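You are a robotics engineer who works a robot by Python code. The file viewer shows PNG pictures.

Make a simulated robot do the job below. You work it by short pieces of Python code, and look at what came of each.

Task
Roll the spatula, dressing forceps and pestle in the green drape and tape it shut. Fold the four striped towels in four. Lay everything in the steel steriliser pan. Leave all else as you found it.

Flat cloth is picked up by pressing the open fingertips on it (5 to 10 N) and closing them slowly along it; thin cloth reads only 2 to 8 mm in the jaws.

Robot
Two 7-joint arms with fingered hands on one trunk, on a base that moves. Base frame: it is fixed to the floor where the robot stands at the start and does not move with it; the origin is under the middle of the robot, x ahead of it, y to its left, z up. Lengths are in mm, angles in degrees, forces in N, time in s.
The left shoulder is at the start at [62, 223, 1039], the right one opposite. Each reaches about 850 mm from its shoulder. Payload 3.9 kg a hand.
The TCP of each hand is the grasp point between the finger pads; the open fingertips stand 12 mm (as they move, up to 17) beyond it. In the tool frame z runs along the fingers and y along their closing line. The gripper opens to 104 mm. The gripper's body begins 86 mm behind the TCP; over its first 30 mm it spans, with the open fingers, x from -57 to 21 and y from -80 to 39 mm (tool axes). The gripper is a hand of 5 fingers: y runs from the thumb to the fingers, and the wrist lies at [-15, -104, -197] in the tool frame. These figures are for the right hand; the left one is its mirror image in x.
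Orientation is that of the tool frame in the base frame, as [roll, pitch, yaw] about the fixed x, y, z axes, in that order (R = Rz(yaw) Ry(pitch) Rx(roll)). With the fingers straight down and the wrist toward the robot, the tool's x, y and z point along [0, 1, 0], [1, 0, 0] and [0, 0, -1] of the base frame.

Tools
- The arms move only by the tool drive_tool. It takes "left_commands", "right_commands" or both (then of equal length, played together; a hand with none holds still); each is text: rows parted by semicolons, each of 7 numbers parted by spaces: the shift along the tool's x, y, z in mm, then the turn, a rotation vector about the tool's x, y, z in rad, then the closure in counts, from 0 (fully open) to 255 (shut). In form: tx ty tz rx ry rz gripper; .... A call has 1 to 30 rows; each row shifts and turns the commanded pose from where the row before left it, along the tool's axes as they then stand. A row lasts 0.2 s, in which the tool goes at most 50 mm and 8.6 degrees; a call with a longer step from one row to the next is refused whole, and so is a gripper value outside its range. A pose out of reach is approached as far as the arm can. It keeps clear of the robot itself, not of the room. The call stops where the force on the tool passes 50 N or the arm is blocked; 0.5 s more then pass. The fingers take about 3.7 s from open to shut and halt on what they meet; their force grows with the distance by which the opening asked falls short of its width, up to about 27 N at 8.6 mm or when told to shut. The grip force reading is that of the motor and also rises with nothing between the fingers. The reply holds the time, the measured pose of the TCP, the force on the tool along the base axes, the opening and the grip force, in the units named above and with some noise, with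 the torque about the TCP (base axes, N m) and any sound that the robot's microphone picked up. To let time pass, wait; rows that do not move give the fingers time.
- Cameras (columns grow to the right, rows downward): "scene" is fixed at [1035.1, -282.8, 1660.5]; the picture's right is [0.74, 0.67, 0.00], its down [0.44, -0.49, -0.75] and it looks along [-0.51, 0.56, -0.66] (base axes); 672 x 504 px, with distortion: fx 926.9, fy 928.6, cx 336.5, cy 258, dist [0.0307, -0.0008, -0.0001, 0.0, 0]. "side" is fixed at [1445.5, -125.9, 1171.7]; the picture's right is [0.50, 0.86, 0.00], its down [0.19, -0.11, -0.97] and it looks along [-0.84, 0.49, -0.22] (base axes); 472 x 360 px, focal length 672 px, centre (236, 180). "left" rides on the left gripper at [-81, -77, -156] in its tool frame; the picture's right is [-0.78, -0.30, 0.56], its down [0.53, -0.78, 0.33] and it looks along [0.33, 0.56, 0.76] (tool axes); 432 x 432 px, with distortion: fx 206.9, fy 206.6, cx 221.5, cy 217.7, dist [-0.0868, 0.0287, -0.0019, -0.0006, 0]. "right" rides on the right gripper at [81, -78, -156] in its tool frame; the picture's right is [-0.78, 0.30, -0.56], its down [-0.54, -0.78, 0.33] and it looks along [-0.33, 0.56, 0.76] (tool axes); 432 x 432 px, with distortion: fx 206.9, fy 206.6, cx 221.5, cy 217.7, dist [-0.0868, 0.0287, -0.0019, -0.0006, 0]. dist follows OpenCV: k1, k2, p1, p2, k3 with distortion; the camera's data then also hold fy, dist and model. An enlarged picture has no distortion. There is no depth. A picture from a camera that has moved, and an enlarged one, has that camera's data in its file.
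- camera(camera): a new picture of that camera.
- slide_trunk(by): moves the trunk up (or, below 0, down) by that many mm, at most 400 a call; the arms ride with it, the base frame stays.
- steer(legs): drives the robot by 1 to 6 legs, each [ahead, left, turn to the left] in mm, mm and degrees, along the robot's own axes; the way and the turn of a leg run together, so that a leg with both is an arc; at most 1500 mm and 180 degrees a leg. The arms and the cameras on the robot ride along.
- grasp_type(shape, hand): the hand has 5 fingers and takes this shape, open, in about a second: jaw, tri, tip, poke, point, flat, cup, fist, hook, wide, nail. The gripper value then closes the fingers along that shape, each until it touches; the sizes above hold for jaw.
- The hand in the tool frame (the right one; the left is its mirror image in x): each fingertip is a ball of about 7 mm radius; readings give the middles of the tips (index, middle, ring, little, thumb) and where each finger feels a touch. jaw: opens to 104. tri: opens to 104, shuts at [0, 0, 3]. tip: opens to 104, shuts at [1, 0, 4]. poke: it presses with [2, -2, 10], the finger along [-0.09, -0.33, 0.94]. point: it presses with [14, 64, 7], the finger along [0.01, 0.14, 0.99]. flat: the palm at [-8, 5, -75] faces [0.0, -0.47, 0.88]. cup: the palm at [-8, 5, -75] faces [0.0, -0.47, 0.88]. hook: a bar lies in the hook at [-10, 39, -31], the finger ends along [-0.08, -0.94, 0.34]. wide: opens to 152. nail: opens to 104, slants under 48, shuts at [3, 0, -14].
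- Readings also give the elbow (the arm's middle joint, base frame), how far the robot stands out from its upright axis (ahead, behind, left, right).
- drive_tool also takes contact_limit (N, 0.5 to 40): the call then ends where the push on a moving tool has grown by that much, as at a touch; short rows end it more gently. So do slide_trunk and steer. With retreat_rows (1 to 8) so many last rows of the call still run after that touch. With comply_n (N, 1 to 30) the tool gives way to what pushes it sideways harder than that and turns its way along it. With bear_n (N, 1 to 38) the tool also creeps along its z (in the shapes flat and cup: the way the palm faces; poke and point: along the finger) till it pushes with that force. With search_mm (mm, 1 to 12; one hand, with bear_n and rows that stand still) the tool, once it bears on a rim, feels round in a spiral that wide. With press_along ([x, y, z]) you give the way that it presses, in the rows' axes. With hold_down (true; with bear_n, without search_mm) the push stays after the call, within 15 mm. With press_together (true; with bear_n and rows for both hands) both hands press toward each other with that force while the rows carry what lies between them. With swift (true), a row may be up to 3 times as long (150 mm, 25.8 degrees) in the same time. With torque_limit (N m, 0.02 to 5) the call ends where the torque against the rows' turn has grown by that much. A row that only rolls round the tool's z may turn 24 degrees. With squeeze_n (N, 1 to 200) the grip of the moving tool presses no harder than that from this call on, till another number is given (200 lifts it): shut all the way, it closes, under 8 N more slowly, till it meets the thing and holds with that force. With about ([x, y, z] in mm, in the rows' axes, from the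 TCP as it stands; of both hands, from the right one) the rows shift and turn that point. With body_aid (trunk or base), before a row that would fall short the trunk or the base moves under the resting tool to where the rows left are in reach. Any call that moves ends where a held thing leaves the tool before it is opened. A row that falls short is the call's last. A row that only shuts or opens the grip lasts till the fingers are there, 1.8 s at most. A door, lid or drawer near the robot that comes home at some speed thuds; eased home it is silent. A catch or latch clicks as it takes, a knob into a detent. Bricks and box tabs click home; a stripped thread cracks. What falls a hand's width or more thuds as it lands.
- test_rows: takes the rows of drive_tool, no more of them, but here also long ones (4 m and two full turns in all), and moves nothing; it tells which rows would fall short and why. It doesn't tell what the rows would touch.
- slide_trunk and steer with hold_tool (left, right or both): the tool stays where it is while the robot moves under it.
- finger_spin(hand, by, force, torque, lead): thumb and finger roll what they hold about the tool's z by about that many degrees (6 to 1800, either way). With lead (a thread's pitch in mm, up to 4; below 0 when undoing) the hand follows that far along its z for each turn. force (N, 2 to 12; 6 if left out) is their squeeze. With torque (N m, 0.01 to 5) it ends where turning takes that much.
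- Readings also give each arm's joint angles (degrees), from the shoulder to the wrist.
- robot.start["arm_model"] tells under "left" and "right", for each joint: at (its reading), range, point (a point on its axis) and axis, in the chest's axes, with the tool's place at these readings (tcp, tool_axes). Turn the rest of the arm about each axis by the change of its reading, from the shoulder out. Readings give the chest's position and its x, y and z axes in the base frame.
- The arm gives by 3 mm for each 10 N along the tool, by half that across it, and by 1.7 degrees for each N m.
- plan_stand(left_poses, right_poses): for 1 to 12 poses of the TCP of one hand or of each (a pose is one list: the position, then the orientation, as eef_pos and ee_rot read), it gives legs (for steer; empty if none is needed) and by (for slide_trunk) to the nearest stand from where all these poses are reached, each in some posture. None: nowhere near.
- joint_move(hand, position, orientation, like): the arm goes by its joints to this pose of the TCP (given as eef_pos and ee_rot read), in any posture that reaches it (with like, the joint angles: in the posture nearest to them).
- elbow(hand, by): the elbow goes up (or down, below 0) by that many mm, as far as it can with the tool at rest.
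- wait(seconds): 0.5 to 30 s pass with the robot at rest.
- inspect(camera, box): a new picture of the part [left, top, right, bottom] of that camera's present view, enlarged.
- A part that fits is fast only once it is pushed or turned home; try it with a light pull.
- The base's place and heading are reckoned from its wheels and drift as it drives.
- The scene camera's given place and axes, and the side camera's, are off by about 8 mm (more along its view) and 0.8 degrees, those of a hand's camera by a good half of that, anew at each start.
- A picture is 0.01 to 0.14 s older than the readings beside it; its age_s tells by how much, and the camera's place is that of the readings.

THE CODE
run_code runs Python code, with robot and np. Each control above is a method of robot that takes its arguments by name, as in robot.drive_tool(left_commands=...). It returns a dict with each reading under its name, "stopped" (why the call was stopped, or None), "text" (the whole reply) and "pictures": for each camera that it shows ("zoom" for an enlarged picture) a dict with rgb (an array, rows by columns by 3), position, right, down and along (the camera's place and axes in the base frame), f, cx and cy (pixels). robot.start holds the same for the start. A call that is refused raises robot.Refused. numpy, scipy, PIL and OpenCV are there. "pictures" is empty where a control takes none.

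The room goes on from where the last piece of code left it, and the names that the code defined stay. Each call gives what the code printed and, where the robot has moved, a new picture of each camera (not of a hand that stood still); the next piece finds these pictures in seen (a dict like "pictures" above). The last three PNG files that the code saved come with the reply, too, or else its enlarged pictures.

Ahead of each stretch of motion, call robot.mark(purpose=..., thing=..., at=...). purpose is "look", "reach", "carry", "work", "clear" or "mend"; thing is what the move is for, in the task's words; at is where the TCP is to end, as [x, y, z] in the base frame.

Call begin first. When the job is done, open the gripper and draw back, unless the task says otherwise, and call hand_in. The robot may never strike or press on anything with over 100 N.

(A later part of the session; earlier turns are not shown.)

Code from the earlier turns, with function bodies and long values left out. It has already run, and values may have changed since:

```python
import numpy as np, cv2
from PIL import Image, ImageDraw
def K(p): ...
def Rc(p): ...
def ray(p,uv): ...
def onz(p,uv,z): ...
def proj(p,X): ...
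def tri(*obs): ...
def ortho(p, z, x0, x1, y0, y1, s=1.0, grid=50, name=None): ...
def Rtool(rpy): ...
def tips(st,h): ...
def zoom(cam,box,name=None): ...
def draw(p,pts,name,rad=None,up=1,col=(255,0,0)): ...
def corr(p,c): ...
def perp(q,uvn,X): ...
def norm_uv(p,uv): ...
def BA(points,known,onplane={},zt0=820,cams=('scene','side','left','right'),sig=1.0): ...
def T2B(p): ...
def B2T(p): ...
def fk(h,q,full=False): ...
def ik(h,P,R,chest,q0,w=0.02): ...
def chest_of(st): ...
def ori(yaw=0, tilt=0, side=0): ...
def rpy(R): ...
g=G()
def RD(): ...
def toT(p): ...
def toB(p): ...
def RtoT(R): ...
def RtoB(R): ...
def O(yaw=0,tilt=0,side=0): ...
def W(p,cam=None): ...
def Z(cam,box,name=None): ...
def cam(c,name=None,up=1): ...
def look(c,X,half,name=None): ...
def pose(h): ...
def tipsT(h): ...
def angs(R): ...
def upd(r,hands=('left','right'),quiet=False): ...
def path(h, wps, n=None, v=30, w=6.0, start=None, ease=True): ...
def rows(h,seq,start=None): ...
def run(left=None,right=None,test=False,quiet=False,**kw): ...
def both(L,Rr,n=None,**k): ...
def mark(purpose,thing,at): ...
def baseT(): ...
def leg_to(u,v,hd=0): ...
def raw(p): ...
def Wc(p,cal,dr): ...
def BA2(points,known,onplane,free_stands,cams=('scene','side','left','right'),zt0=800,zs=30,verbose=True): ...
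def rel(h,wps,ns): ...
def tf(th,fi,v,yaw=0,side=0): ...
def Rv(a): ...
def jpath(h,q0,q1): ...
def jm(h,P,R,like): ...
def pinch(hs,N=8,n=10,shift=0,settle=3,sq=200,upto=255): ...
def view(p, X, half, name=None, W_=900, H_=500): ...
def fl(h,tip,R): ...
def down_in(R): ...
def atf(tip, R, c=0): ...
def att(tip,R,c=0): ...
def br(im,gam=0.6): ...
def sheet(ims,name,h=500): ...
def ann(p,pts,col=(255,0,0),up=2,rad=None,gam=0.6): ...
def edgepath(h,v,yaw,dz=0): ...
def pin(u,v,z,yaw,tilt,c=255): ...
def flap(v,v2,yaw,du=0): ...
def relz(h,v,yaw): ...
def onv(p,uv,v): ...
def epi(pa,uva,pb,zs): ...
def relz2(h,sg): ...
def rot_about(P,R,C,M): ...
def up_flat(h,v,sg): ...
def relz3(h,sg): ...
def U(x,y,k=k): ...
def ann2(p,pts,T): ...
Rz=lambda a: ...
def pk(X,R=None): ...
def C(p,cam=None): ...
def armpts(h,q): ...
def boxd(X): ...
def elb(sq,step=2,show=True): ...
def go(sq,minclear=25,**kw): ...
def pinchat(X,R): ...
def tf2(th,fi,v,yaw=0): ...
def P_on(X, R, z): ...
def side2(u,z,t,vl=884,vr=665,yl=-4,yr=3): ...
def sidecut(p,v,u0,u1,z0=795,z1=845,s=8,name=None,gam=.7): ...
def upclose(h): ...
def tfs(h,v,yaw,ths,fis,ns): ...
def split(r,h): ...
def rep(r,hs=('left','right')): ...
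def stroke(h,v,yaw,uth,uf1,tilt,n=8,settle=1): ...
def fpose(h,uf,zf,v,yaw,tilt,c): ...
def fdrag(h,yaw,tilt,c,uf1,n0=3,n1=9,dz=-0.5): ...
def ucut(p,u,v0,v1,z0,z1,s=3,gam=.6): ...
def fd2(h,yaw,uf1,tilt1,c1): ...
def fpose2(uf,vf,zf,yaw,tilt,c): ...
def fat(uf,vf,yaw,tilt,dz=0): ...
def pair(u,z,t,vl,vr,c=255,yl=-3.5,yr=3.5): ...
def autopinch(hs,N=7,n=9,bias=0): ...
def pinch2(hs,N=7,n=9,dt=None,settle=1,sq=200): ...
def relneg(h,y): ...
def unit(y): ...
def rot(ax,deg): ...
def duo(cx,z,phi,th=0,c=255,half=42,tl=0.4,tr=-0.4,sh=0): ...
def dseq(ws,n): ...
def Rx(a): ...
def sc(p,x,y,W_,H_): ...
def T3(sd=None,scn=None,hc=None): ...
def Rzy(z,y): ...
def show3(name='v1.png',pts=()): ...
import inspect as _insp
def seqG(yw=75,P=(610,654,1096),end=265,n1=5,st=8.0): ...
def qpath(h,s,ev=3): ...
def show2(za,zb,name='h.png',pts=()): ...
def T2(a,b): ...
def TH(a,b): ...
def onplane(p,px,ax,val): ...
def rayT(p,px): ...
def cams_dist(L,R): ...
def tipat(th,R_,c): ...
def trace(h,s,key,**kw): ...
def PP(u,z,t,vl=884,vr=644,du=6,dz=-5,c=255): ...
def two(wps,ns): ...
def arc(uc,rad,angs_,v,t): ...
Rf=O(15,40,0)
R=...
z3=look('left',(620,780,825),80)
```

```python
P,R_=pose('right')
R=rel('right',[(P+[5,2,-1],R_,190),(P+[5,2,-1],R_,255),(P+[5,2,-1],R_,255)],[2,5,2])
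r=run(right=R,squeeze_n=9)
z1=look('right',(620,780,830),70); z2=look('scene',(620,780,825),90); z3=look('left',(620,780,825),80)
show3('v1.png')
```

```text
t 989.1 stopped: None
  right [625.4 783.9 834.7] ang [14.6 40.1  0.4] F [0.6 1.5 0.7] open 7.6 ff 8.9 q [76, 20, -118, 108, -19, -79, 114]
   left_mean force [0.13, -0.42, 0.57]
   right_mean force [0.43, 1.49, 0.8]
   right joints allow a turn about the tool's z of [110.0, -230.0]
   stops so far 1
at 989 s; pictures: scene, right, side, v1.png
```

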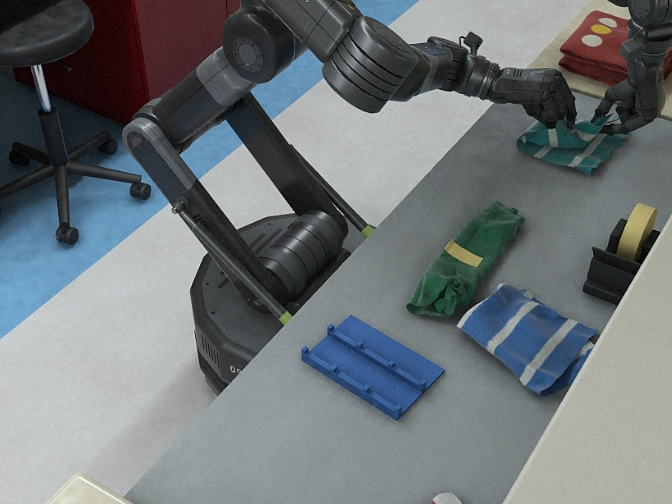

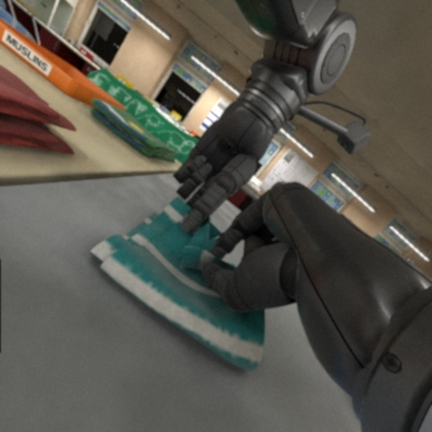

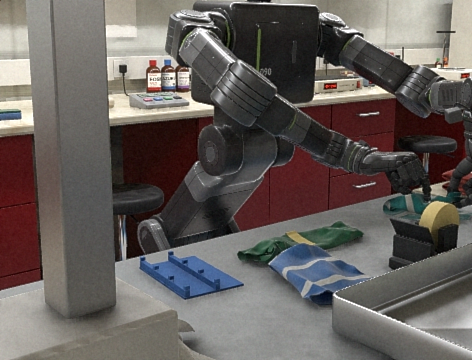

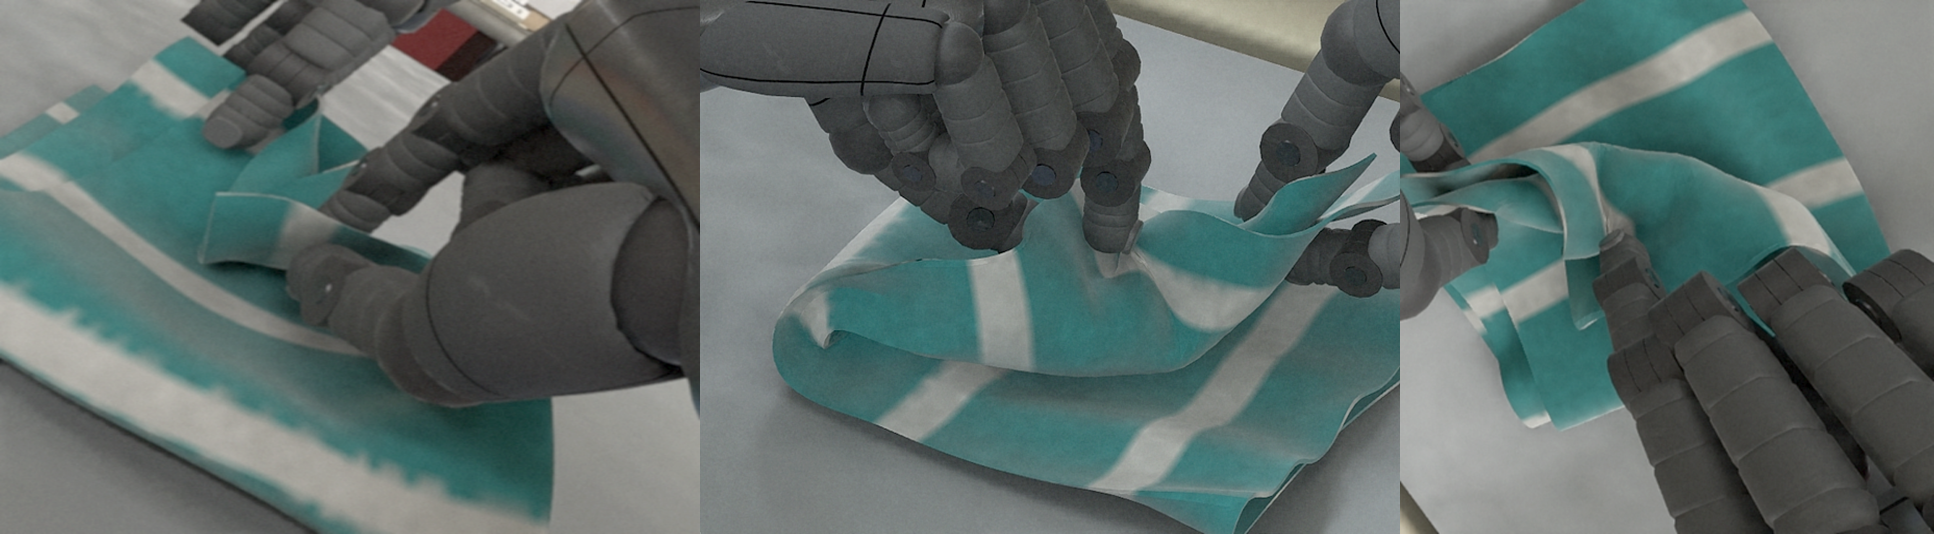

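```python
mark('mend','teal striped towel: lay the flopped corner in place',(671,738,830))
R=rel('right',[[((636,768,862),Rv(25)@Rx(15)@O(8,0),255),((655,748,862),Rv(5)@Rx(32)@O(0,0),255),((671,738,832),Rv(-12)@Rx(45)@O(0,0),255)]],[13])
print(cams_dist([(*pose('left'),0)]*len(R),R))
r=go({'right':R})
z1=look('right',(640,780,820),100); z2=look('scene',(640,780,815),120); z3=look('left',(640,780,815),110)
show3('v1.png')
```

```text
96.0
right arm clearance 87 at row 0 [434. 712. 928.] | end elbow [371. 385. 965.] q [ 50.  31. -57.  89.  59. -48.  63.] ikerr 0.0
t 992.2 stopped: None
  right [671.3 737.6 832.2] ang [ -0.3 -12.1  44.7] F [0.4 0.8 1.9] open 5.9 ff 9.1 q [94, 31, -124, 89, 61, -12, 105]
   right joints allow a turn about the tool's z of [120.0, -100.0]
   stops so far 1
at 992 s; pictures: scene, right, side, v1.png
```

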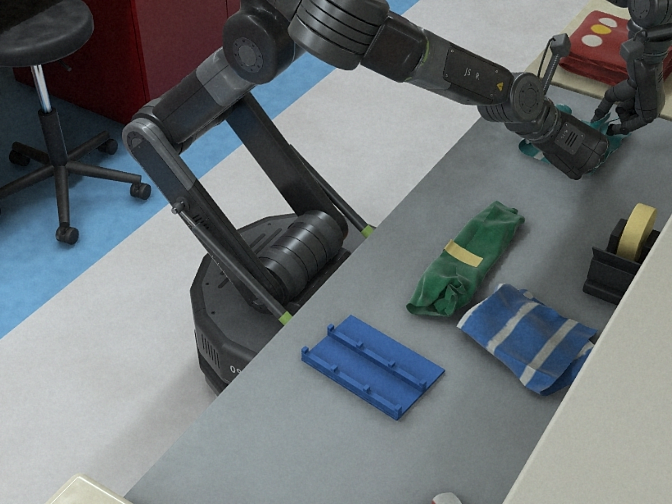

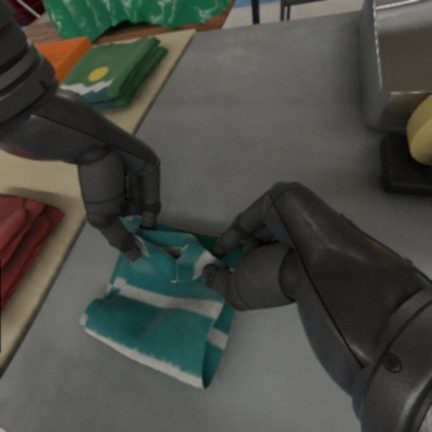

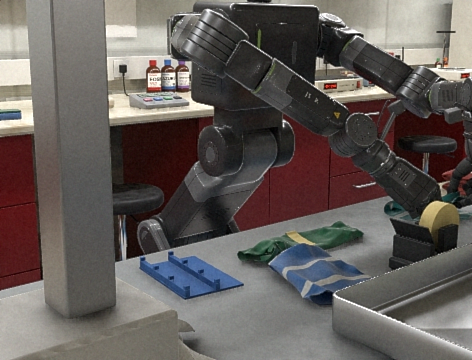

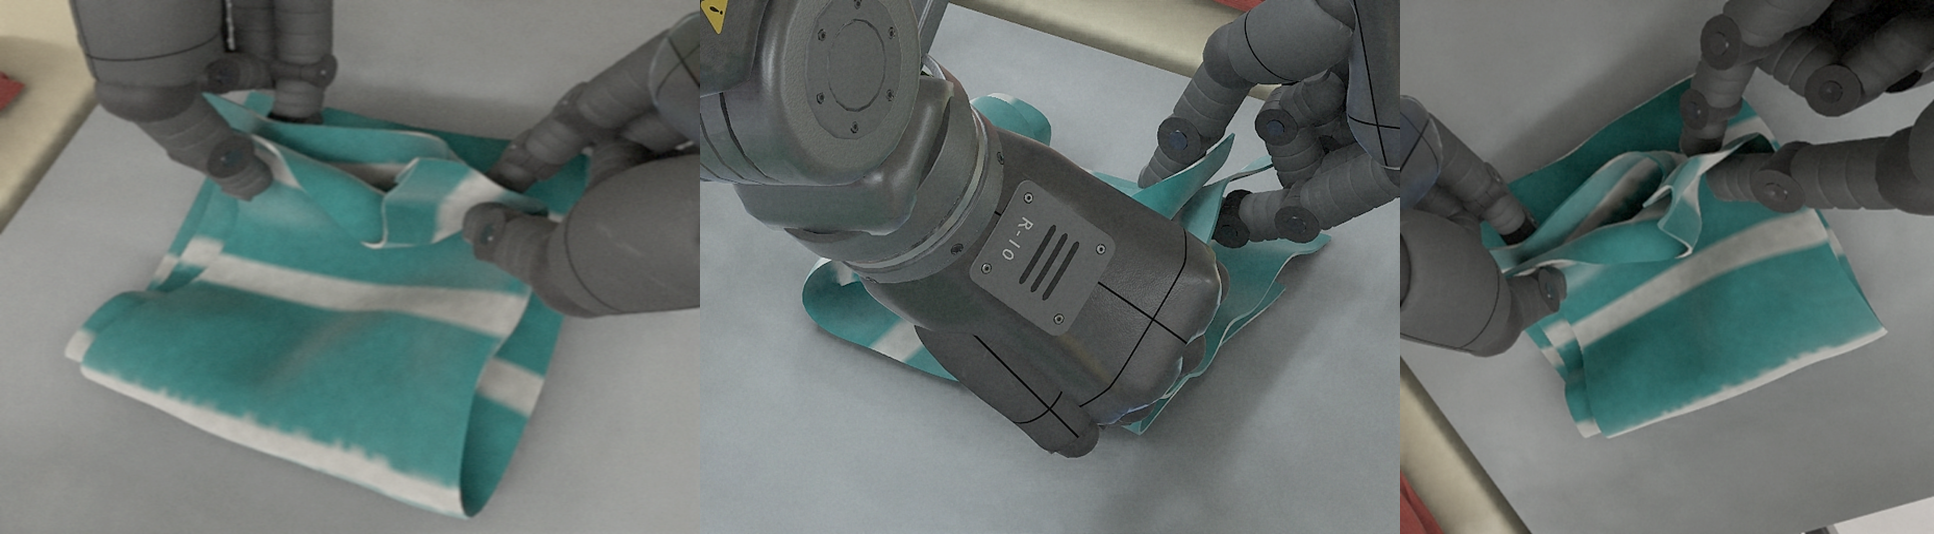

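```python
mark('clear','teal striped towel',(705,770,890))
Pl,Rl=pose('left'); Pr,Rr=pose('right')
L=rel('left',[(Pl+[2,0,1],Rl,205),[(Pl+[18,0,0],Rv(4)@Rl,180),(Pl+[45,0,2],Rv(12)@Rl,170)],[(Pl+[55,4,25],Rv(22)@Rl,160),(Pl+[40,30,80],Rv(38)@Rl,120)]],[3,5,7])
R=rel('right',[(Pr+[2,0,1],Rr,205),[(Pr+[18,-8,-1],Rr,185),(Pr+[45,-16,0],Rr,175)],[(Pr+[50,-25,25],Rx(-8)@Rr,160),(Pr+[10,-70,85],O(10,10,20),100)]],[3,5,7])
print(cams_dist(L,R))
r=go({'left':L,'right':R})
z1=look('right',(640,780,820),120); z2=look('scene',(640,780,815),120); z3=look('left',(640,780,815),120)
show3('v1.png')
```

```text
68.0
left arm clearance 200 at row 0 [ 711.  837. 1050.] | end elbow [ 447. 1124. 1109.] q [ 84.  28. -85.  91.  49. -74.  67.] ikerr 0.0
right arm clearance 124 at row 4 [452. 451. 971.] | end elbow [ 375.  332. 1028.] q [ 61.  42. -62. 105.  46. -55.  55.] ikerr 0.0
right hand would fall short: row 10 (row 10: joint 3, 7 at its end (1 is at the shoulder); short by 7.0 mm and 2.0 degrees; another posture of the arm reaches the last pose; with body_aid the robot looks for a place from which the rows are in reach)
left fingertips at the last pose, as now bent (base frame): [[567.0, 947.0, 907.0], [557.0, 956.0, 969.0], [553.0, 972.0, 976.0], [550.0, 984.0, 980.0], [552.0, 946.0, 908.0]]
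right fingertips at the last pose, as now bent (base frame): [[567.0, 767.0, 916.0], [560.0, 732.0, 968.0], [564.0, 714.0, 969.0], [567.0, 702.0, 968.0], [553.0, 760.0, 914.0
NOT RUN
at 992 s; pictures: scene, side, v1.png
```

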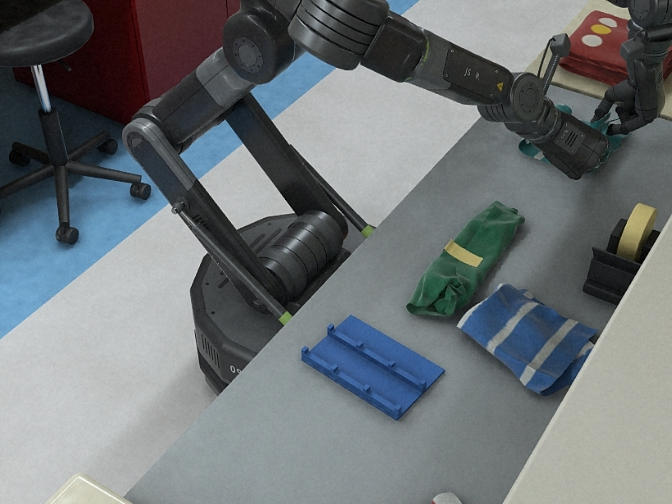

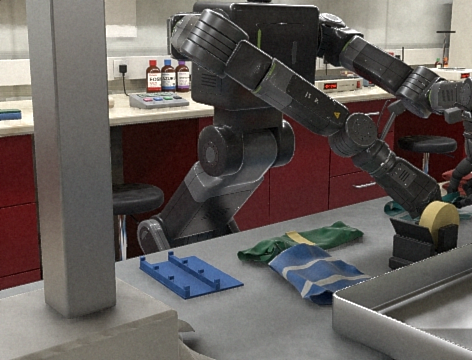

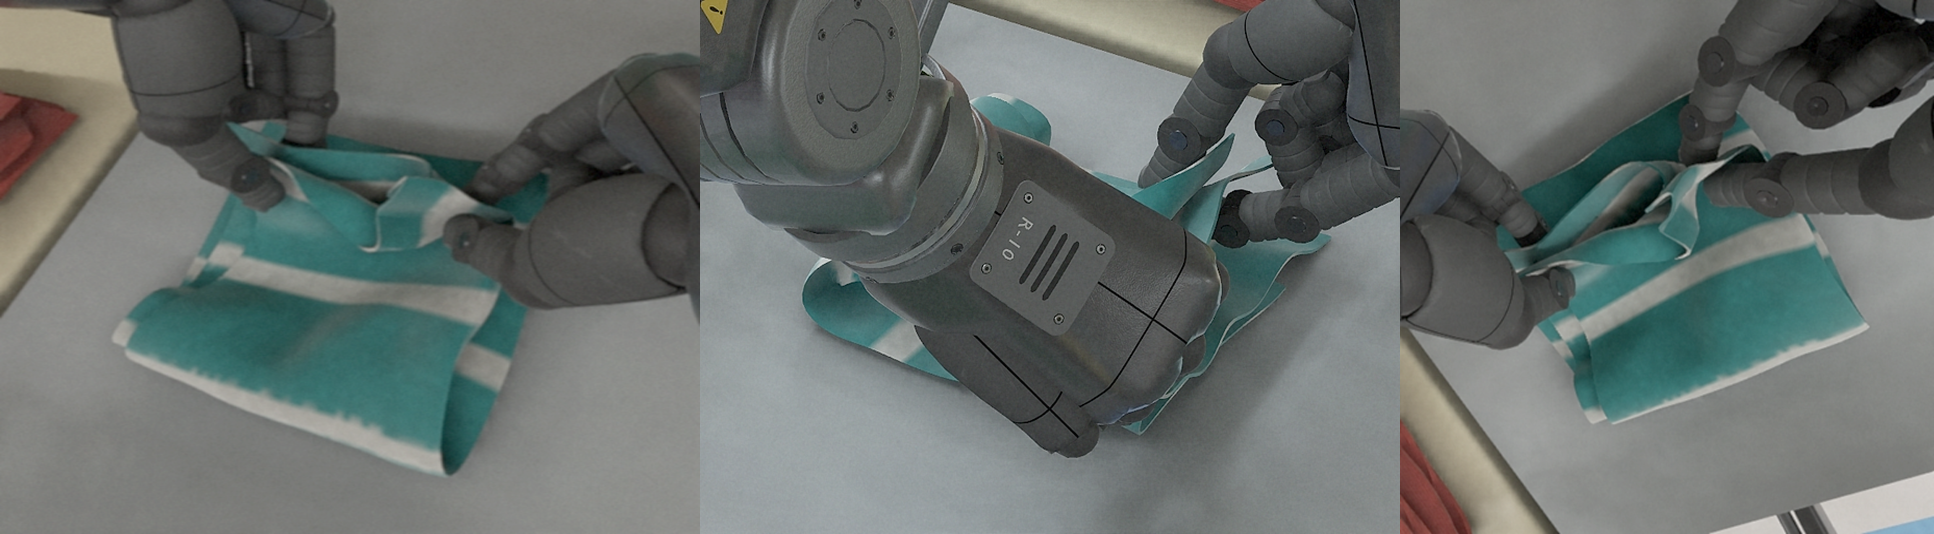

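```python
Pl,Rl=pose('left'); Pr,Rr=pose('right')
R=rel('right',[(Pr+[2,0,1],Rr,205),[(Pr+[16,-10,-1],Rr,185),(Pr+[40,-20,0],Rr,175)],[(Pr+[42,-32,28],Rx(-12)@Rr,160),(Pr+[0,-80,85],O(10,0,15),100)],(Pr+[0,-80,85],O(10,0,15),100)],[3,5,8,4])
L=rel('left',[(Pl,Rl,255),(Pl+[2,0,1],Rl,205),[(Pl+[18,0,0],Rv(2)@Rl,180),(Pl+[42,0,2],Rv(10)@Rl,170)],[(Pl+[50,4,25],Rv(20)@Rl,160),(Pl+[30,25,75],Rv(36)@Rl,120)]],[6,3,5,6])
print(cams_dist(L,R))
r=go({'left':L,'right':R})
z1=look('right',(640,780,820),120); z2=look('scene',(640,780,815),120); z3=look('left',(640,780,815),120)
show3('v1.png')
```

```text
78.0
left arm clearance 199 at row 2 [ 710.  837. 1049.] | end elbow [ 448. 1122. 1112.] q [ 85.  28. -87.  91.  51. -75.  68.] ikerr 0.0
right arm clearance 124 at row 4 [451. 450. 971.] | end elbow [ 398.  335. 1071.] q [ 73.  42. -72. 101.  57. -62.  55.] ikerr 0.0
right hand would fall short: row 11, 13, 14, 16 (row 11: joint 3, 7 at its end (1 is at the shoulder); short by 17.0 mm and 7.0 degrees; another posture of the arm reaches the last pose; with body_aid the robot looks for a place from which the rows are in reach)
left fingertips at the last pose, as now bent (base frame): [[558.0, 940.0, 902.0], [550.0, 949.0, 964.0], [546.0, 966.0, 971.0], [543.0, 978.0, 975.0], [543.0, 939.0, 904.0]]
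right fingertips at the last pose, as now bent (base frame): [[558.0, 755.0, 915.0], [559.0, 728.0, 972.0], [563.0, 710.0, 974.0], [566.0, 698.0, 975.0], [545.0,
NOT RUN
at 992 s; pictures: scene, side, v1.png
```

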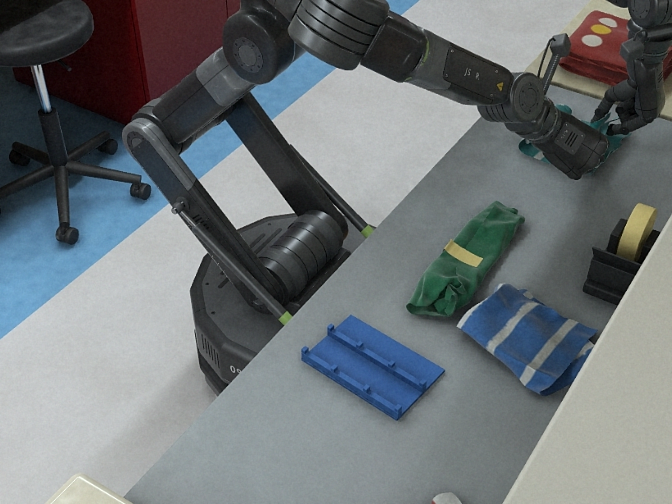

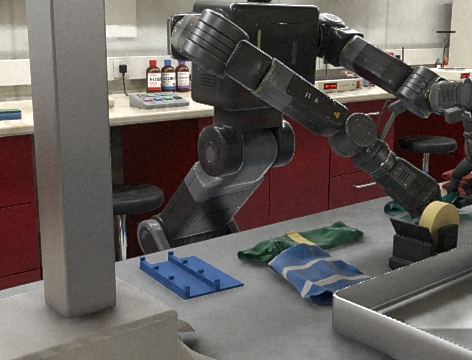

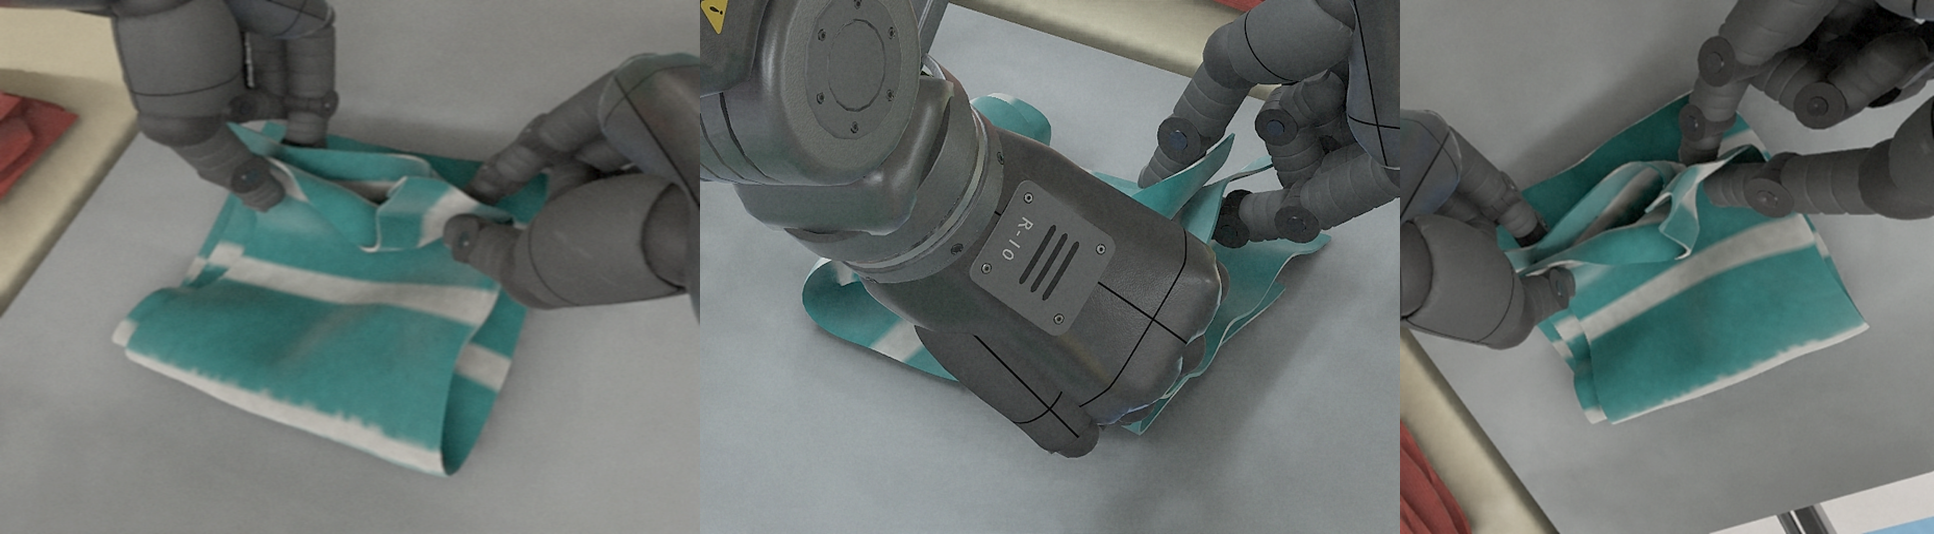

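```python
print(toT(np.array(g.st['right_elbow'])).round())
opts={'a':[(Pr+[2,0,1],Rr,205),[(Pr+[16,-10,-1],Rx(-4)@Rr,185),(Pr+[40,-20,0],Rx(-12)@Rr,175)],[(Pr+[42,-32,28],Rx(-28)@Rr,160),(Pr+[0,-80,85],O(0,0,0),100)]],
      'b':[(Pr+[2,0,1],Rr,205),[(Pr+[16,-10,-1],Rr,185),(Pr+[40,-20,0],Rr,175)],[(Pr+[40,-30,25],Rr,160),(Pr+[20,-50,60],Rr,120)]],
      'c':[(Pr+[2,0,1],Rr,205),[(Pr+[16,-10,-1],Rv(4)@Rr,185),(Pr+[40,-20,0],Rv(12)@Rx(-8)@Rr,175)],[(Pr+[42,-32,28],Rv(22)@Rx(-22)@Rr,160),(Pr+[0,-80,85],O(5,20,5),100)]]}
for k_,w in opts.items():
    R=rel('right',w,[3,5,8]); print(k_,cams_dist([(Pl,Rl,0)]*len(R),R),robot.test_rows(right_commands=rows('right',R))['text'][:200])
```

```text
[ 440.  385. 1147.]
a 49.0 every row is in reach
right fingertips at the last pose, as now bent (base frame): [[559.0, 753.0, 914.0], [553.0, 742.0, 976.0], [554.0, 725.0, 983.0], [554.0, 713.0, 987.0], [545.0, 749.0, 915.0]]
b 84.0 every row is in reach
right fingertips at the last pose, as now bent (base frame): [[573.0, 788.0, 890.0], [581.0, 738.0, 928.0], [581.0, 720.0, 921.0], [579.0, 709.0, 916.0], [559.0, 783.0, 892.0]]
c 89.0 every row is in reach
right fingertips at the last pose, as now bent (base frame): [[559.0, 754.0, 916.0], [536.0, 732.0, 971.0], [536.0, 715.0, 975.0], [537.0, 702.0, 977.0], [546.0, 749.0, 912.0]]
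at 992 s; pictures: scene, side
```

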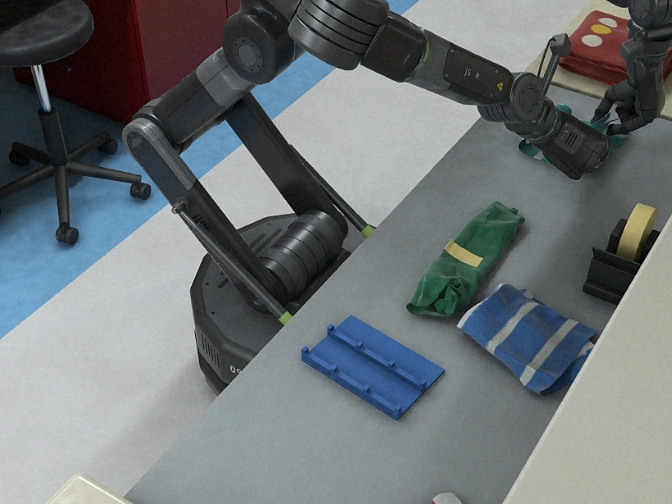

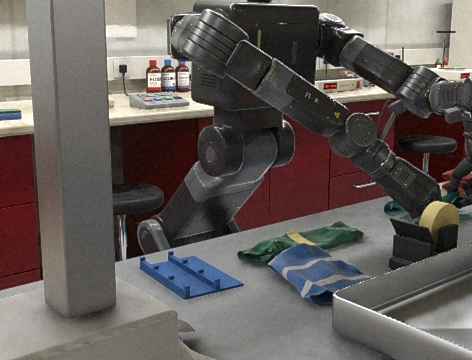

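```python
R=rel('right',opts['c']+[opts['c'][-1][-1]],[3,5,8,4])
print(cams_dist(L,R))
r=go({'left':L,'right':R})
z1=look('right',(640,780,820),120); z2=look('scene',(640,780,815),120); z3=look('left',(640,780,815),120)
show3('v1.png')
```

```text
90.0
left arm clearance 199 at row 2 [ 710.  837. 1049.] | end elbow [ 448. 1122. 1112.] q [ 85.  28. -87.  91.  51. -75.  68.] ikerr 0.0
right arm clearance 119 at row 4 [446. 449. 965.] | end elbow [ 378.  343. 1016.] q [ 60.  40. -67. 115.  18. -70.  68.] ikerr 0.0
t 997.4 stopped: None
  left [700.  846.8 905.4] ang [ 0.1 -2.1 -0.1] F [ 0.4 -0.4  0.8] open 54.2 ff 0.1 q [64, 22, -57, 91, 34, -89, 52]
  right [671.6 657.8 917.3] ang [ 5.2 20.2  5. ] F [0.8 0.9 0.3] open 61.0 ff 0.0 q [97, 41, -112, 115, 22, -59, 99]
   left joints allow a turn about the tool's z of [120.0, -110.0]
   right joints allow a turn about the tool's z of [110.0, -360.0]
   stops so far 1
at 997 s; pictures: scene, right, left, side, v1.png
```

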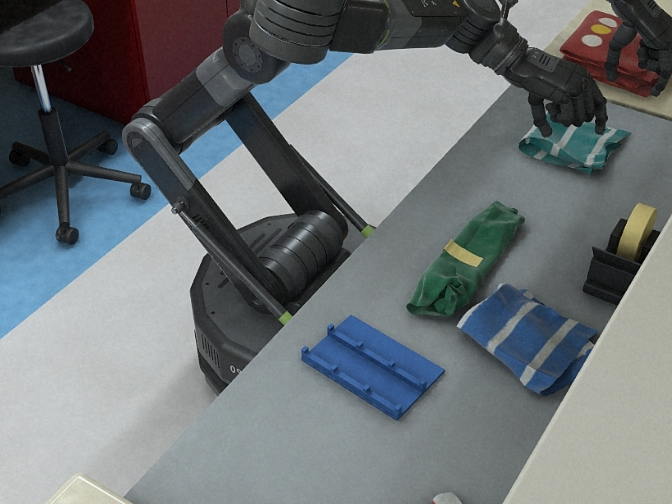

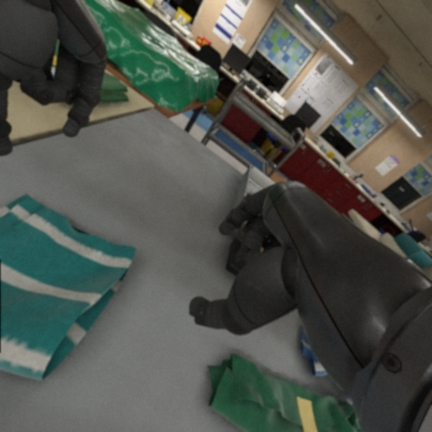

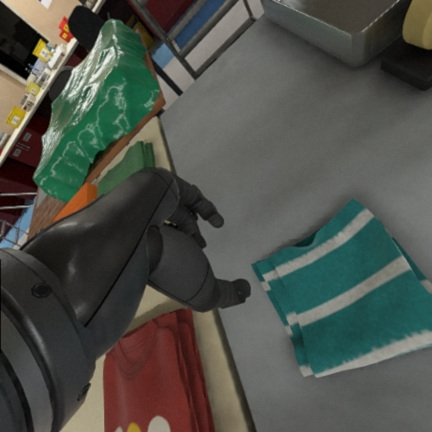

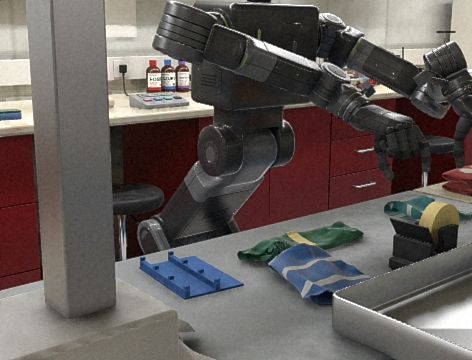

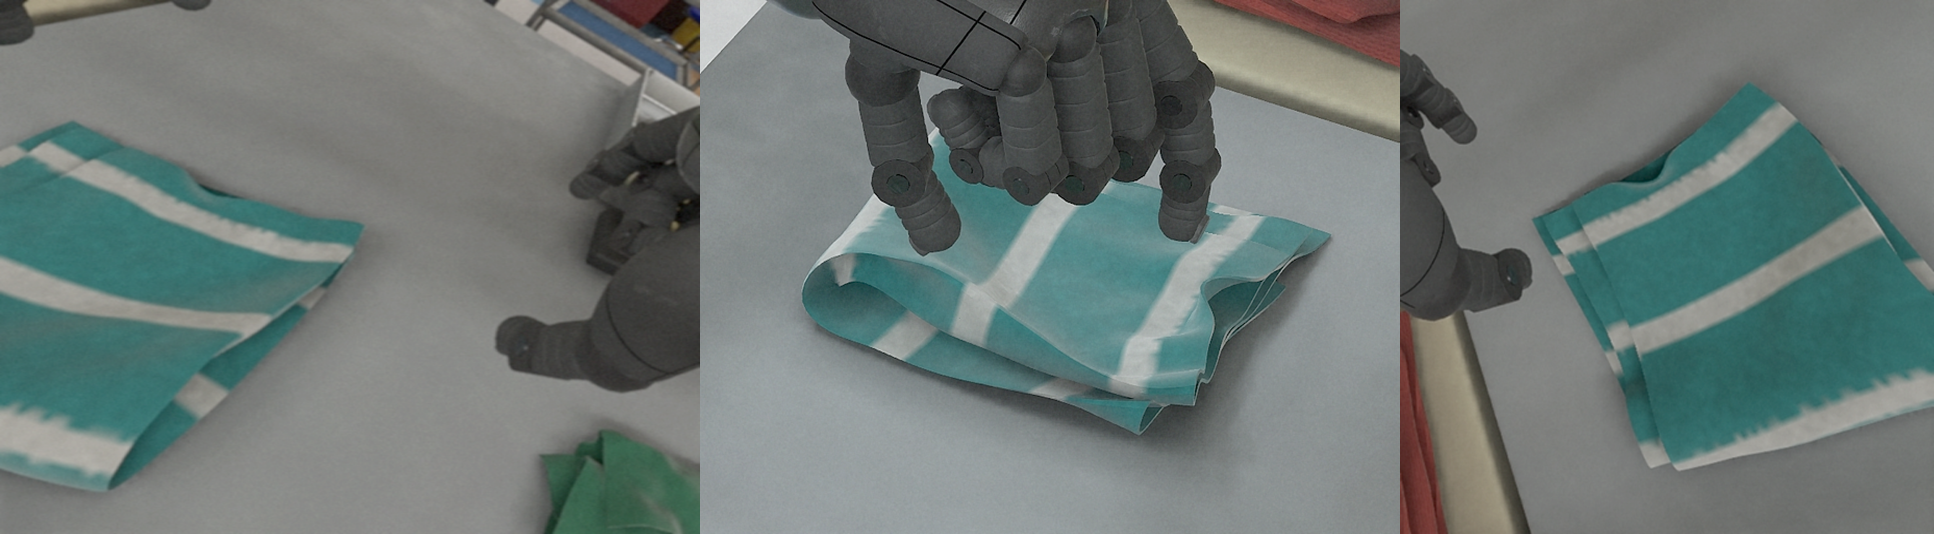

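```python
mark('carry','teal striped towel: set it aside',(915,805,815))
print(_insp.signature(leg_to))
upd(robot.steer(legs=[leg_to(236,752,0)],hold_tool='both')); print(baseT())
Pr,Rr=pose('right')
L=rel('left',[[((650,830,900),O(-45,0,0),70),((585,793,872),O(-85,0,0),25),((580,790,826),O(-88,0,0),20)]],[15])
R=rel('right',[[((650,560,960),O(5,12,0),100),((640,470,990),O(0,10,0),100)]],[15])
print(cams_dist(L,R))
r=go({'left':L,'right':R})
r=run(left=[(*pose('left'),20)]*7,bear_n=11); rep(r,['left'])
z1=look('side',(640,780,820),120); z2=look('scene',(640,780,815),120); z3=look('left',(640,780,815),120)
show3('v1.png')
```

```text
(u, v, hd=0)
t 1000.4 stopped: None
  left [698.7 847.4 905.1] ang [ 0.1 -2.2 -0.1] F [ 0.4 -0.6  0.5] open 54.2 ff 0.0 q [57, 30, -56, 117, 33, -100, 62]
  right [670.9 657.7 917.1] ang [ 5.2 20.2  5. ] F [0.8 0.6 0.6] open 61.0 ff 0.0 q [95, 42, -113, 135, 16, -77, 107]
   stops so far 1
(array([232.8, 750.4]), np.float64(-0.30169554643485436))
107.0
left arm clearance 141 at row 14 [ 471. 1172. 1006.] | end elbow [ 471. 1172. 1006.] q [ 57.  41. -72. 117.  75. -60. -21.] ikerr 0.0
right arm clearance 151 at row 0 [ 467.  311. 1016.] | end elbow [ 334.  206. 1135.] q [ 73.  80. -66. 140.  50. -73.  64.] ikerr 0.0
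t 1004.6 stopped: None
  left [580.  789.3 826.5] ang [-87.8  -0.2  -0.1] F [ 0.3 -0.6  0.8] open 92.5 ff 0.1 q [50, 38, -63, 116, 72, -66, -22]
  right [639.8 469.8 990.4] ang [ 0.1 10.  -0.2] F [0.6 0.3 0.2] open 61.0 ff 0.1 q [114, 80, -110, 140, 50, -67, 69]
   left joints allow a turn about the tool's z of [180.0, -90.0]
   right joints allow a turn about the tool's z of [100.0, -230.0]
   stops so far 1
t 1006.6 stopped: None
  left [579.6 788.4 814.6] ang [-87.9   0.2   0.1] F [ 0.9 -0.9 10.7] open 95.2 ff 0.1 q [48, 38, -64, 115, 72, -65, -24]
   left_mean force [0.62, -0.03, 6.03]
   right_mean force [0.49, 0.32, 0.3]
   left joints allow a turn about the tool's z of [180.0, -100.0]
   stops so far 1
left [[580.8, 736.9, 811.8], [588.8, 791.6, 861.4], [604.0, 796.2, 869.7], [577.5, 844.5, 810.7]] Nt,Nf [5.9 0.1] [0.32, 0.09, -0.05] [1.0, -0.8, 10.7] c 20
at 1007 s; pictures: scene, right, left, side, v1.png
```

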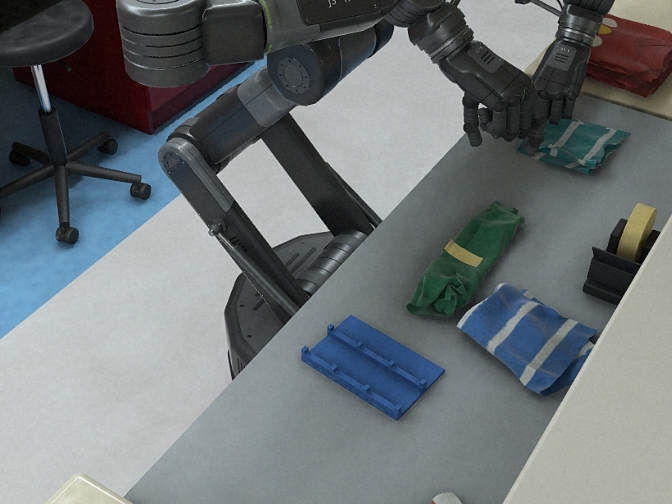

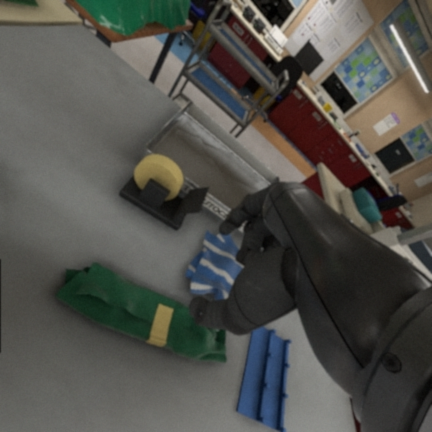

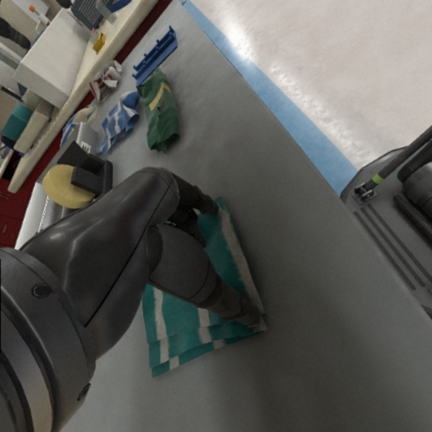

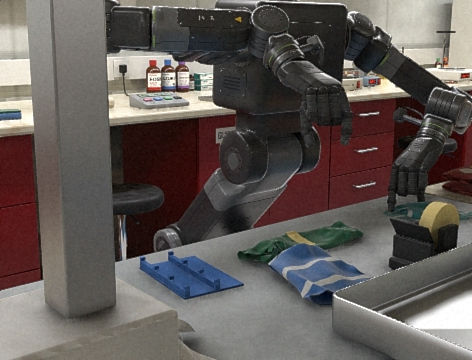

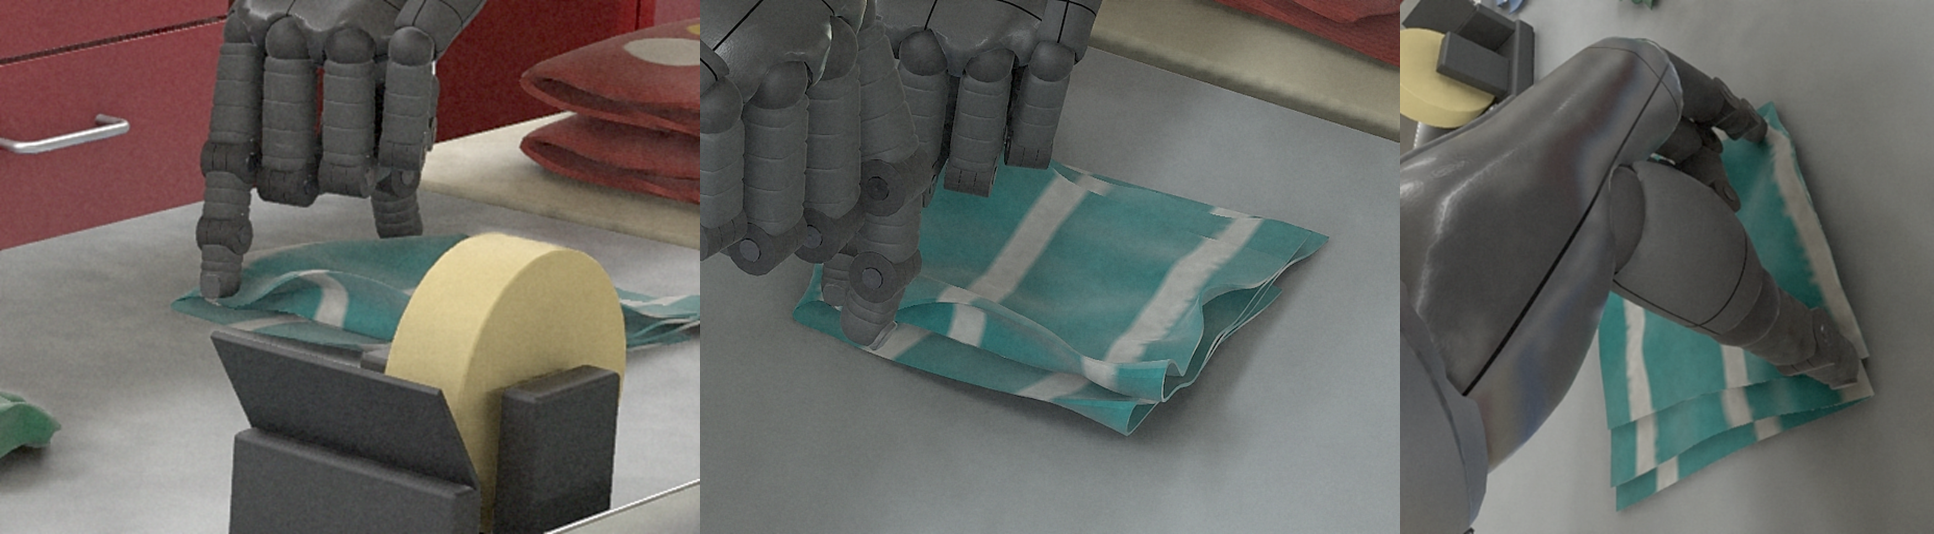

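```python
P,R_=pose('left'); z=P[2]
L=rel('left',[[((690,772,z),O(-60,0,0),20),((810,768,z),O(-25,0,0),20),((918,783,z),O(0,0,0),20)]],[19])
r=go({'left':L},bear_n=7)
if r: rep(r,['left'])
mark('clear','teal striped towel',(800,760,980))
P,R_=pose('left')
L=rel('left',[[(P+[0,0,25],R_,20),((850,775,920),O(0,8,0),60),((760,740,1010),O(-8,12,0),100)]],[10])
r=go({'left':L})
z3=look('left',(920,840,810),150); z1=look('right',(900,700,810),300)
Image.fromarray(np.hstack([cv2.resize(ann(z,(),up=2,gam=.7),(800,800)) for z in (z3,z1)])).save('v1.png')
```

```text
left arm clearance 131 at row 4 [ 487. 1140.  997.] | end elbow [ 567.  969. 1049.] q [ 73.   3. -75.  43.  40. -57.  47.] ikerr 0.0
t 1011.0 stopped: None
  left [918.  783.2 813.8] ang [-0.  -0.5  0.1] F [-0.6 -0.9  5.7] open 88.3 ff 0.6 q [66, 0, -53, 43, 23, -62, 38]
   left joints allow a turn about the tool's z of [50.0, -30.0]
   stops so far 1
left [[971.7, 783.4, 809.1], [914.8, 792.1, 865.1], [911.2, 808.1, 873.1], [865.3, 783.4, 813.0]] Nt,Nf [ 6.5 -0.8] [0.06, 0.38, 0.06] [-0.4, -1.0, 5.7] c 20
left arm clearance 173 at row 0 [ 815.  798. 1023.] | end elbow [ 567. 1073. 1186.] q [ 99.  22. -92. 106.  47. -78.  81.] ikerr 0.0
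t 1013.6 stopped: None
  left [ 758.9  740.7 1006.7] ang [-8.1 12.4  0.3] F [ 0.7 -0.4  0.6] open 65.7 ff 0.0 q [67, 13, -56, 106, 23, -98, 54]
   left joints allow a turn about the tool's z of [210.0, -30.0]
   stops so far 1
at 1014 s; pictures: scene, left, side, v1.png
```

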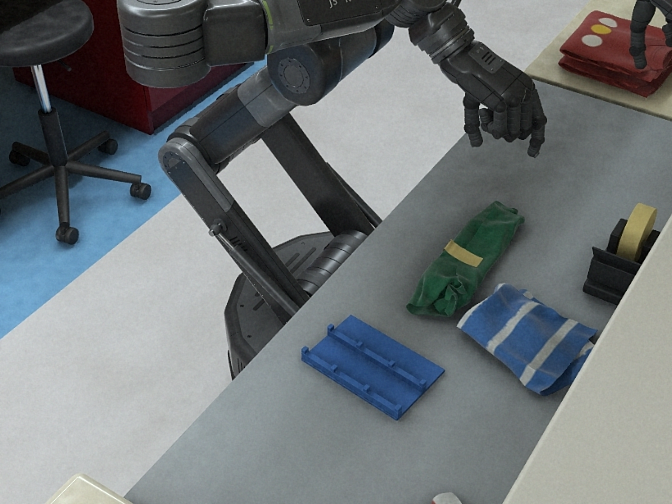

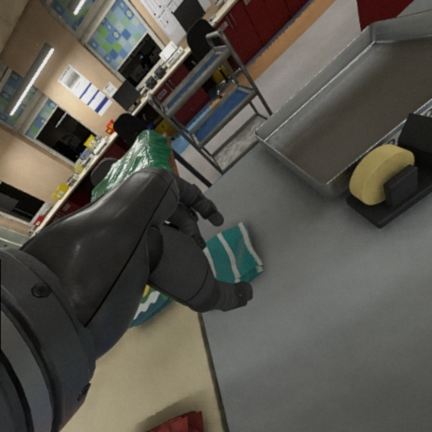

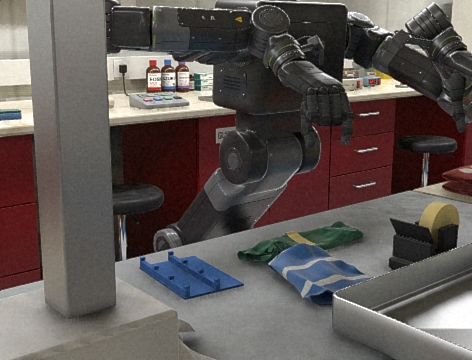

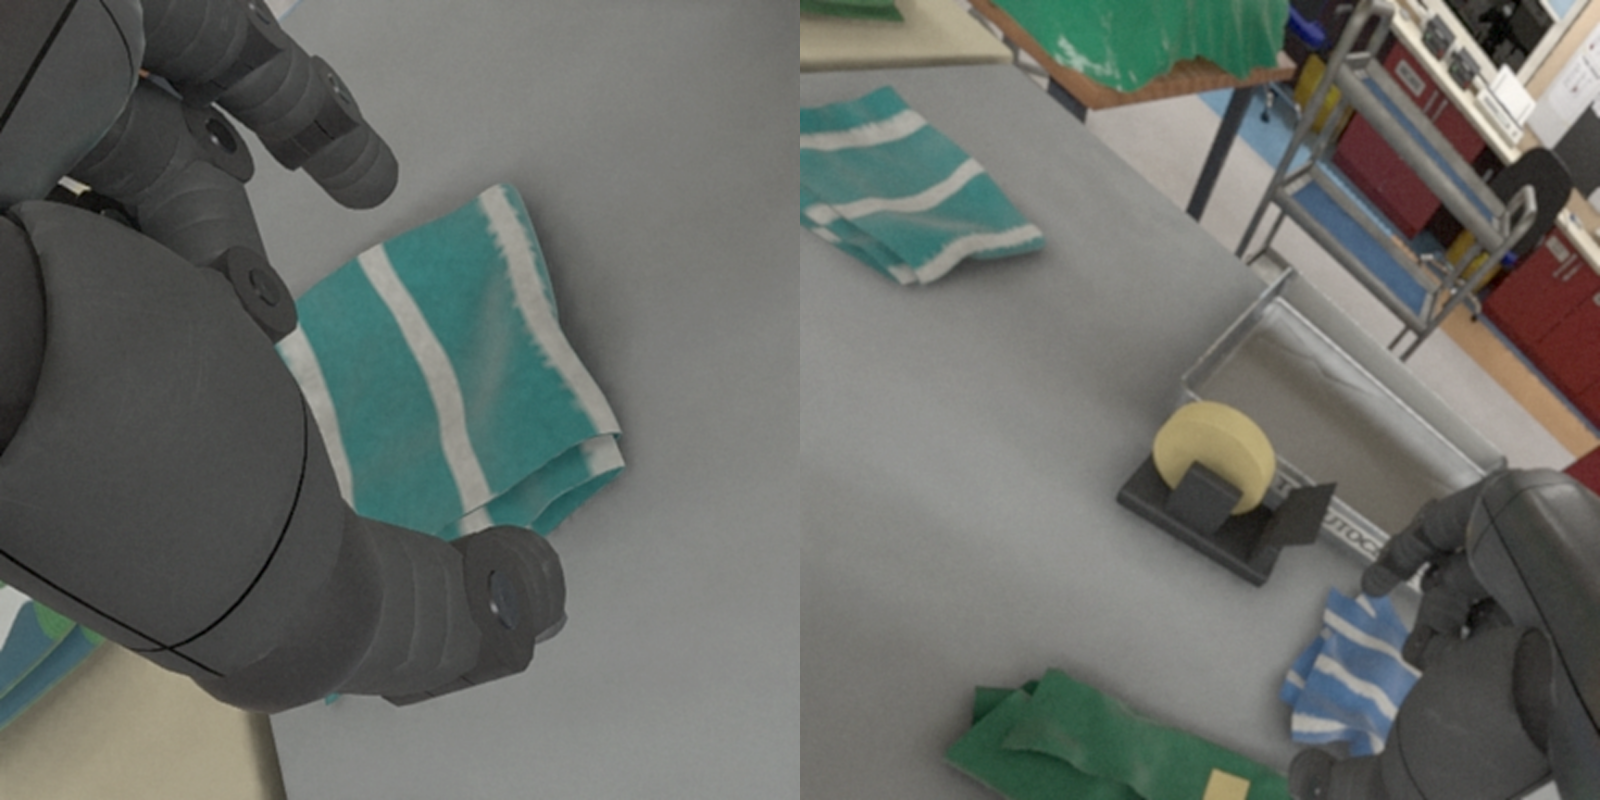

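```python
p=cam('scene'); ps=cam('side')
print(onplane(p,(80,474),2,900).round(), onplane(p,(80,474),2,850).round(), onplane(p,(130,503),2,900).round(), onplane(p,(47,503),2,900).round())
print('stool',[onplane(p,x,2,20).round() for x in ((67,235),(141,190),(105,145))])
print('cam',p['position'].round(),ps['position'].round())
pr=look('right',(900,50,850),450)
Image.fromarray(np.hstack([cv2.resize(ann(pr,(),up=2,gam=.7),(800,800)),cv2.resize(ann(look('side',(880,50,830),250),(),up=2,gam=.7),(1050,800))])).save('v1.png')
print(g.st['stands out'], g.st['trunk travel left (down, up)'], toT(np.array(g.st['right_elbow'])).round(), toT(np.array(g.st['left_elbow'])).round())
```

```text
[ 482. -147.  900.] [ 450. -127.  850.] [ 547. -146.  900.] [ 479. -189.  900.]
stool [array([-671.,  764.,   20.]), array([-635., 1025.,   20.]), array([-879., 1136.,   20.])]
cam [ 985. -465. 1673.] [1400. -362. 1172.]
[570.0, 380.0, 350.0, 610.0] [-272.0, 120.0] [ 331.  207. 1177.] [ 553. 1030. 1023.]
at 1014 s; pictures: v1.png
```

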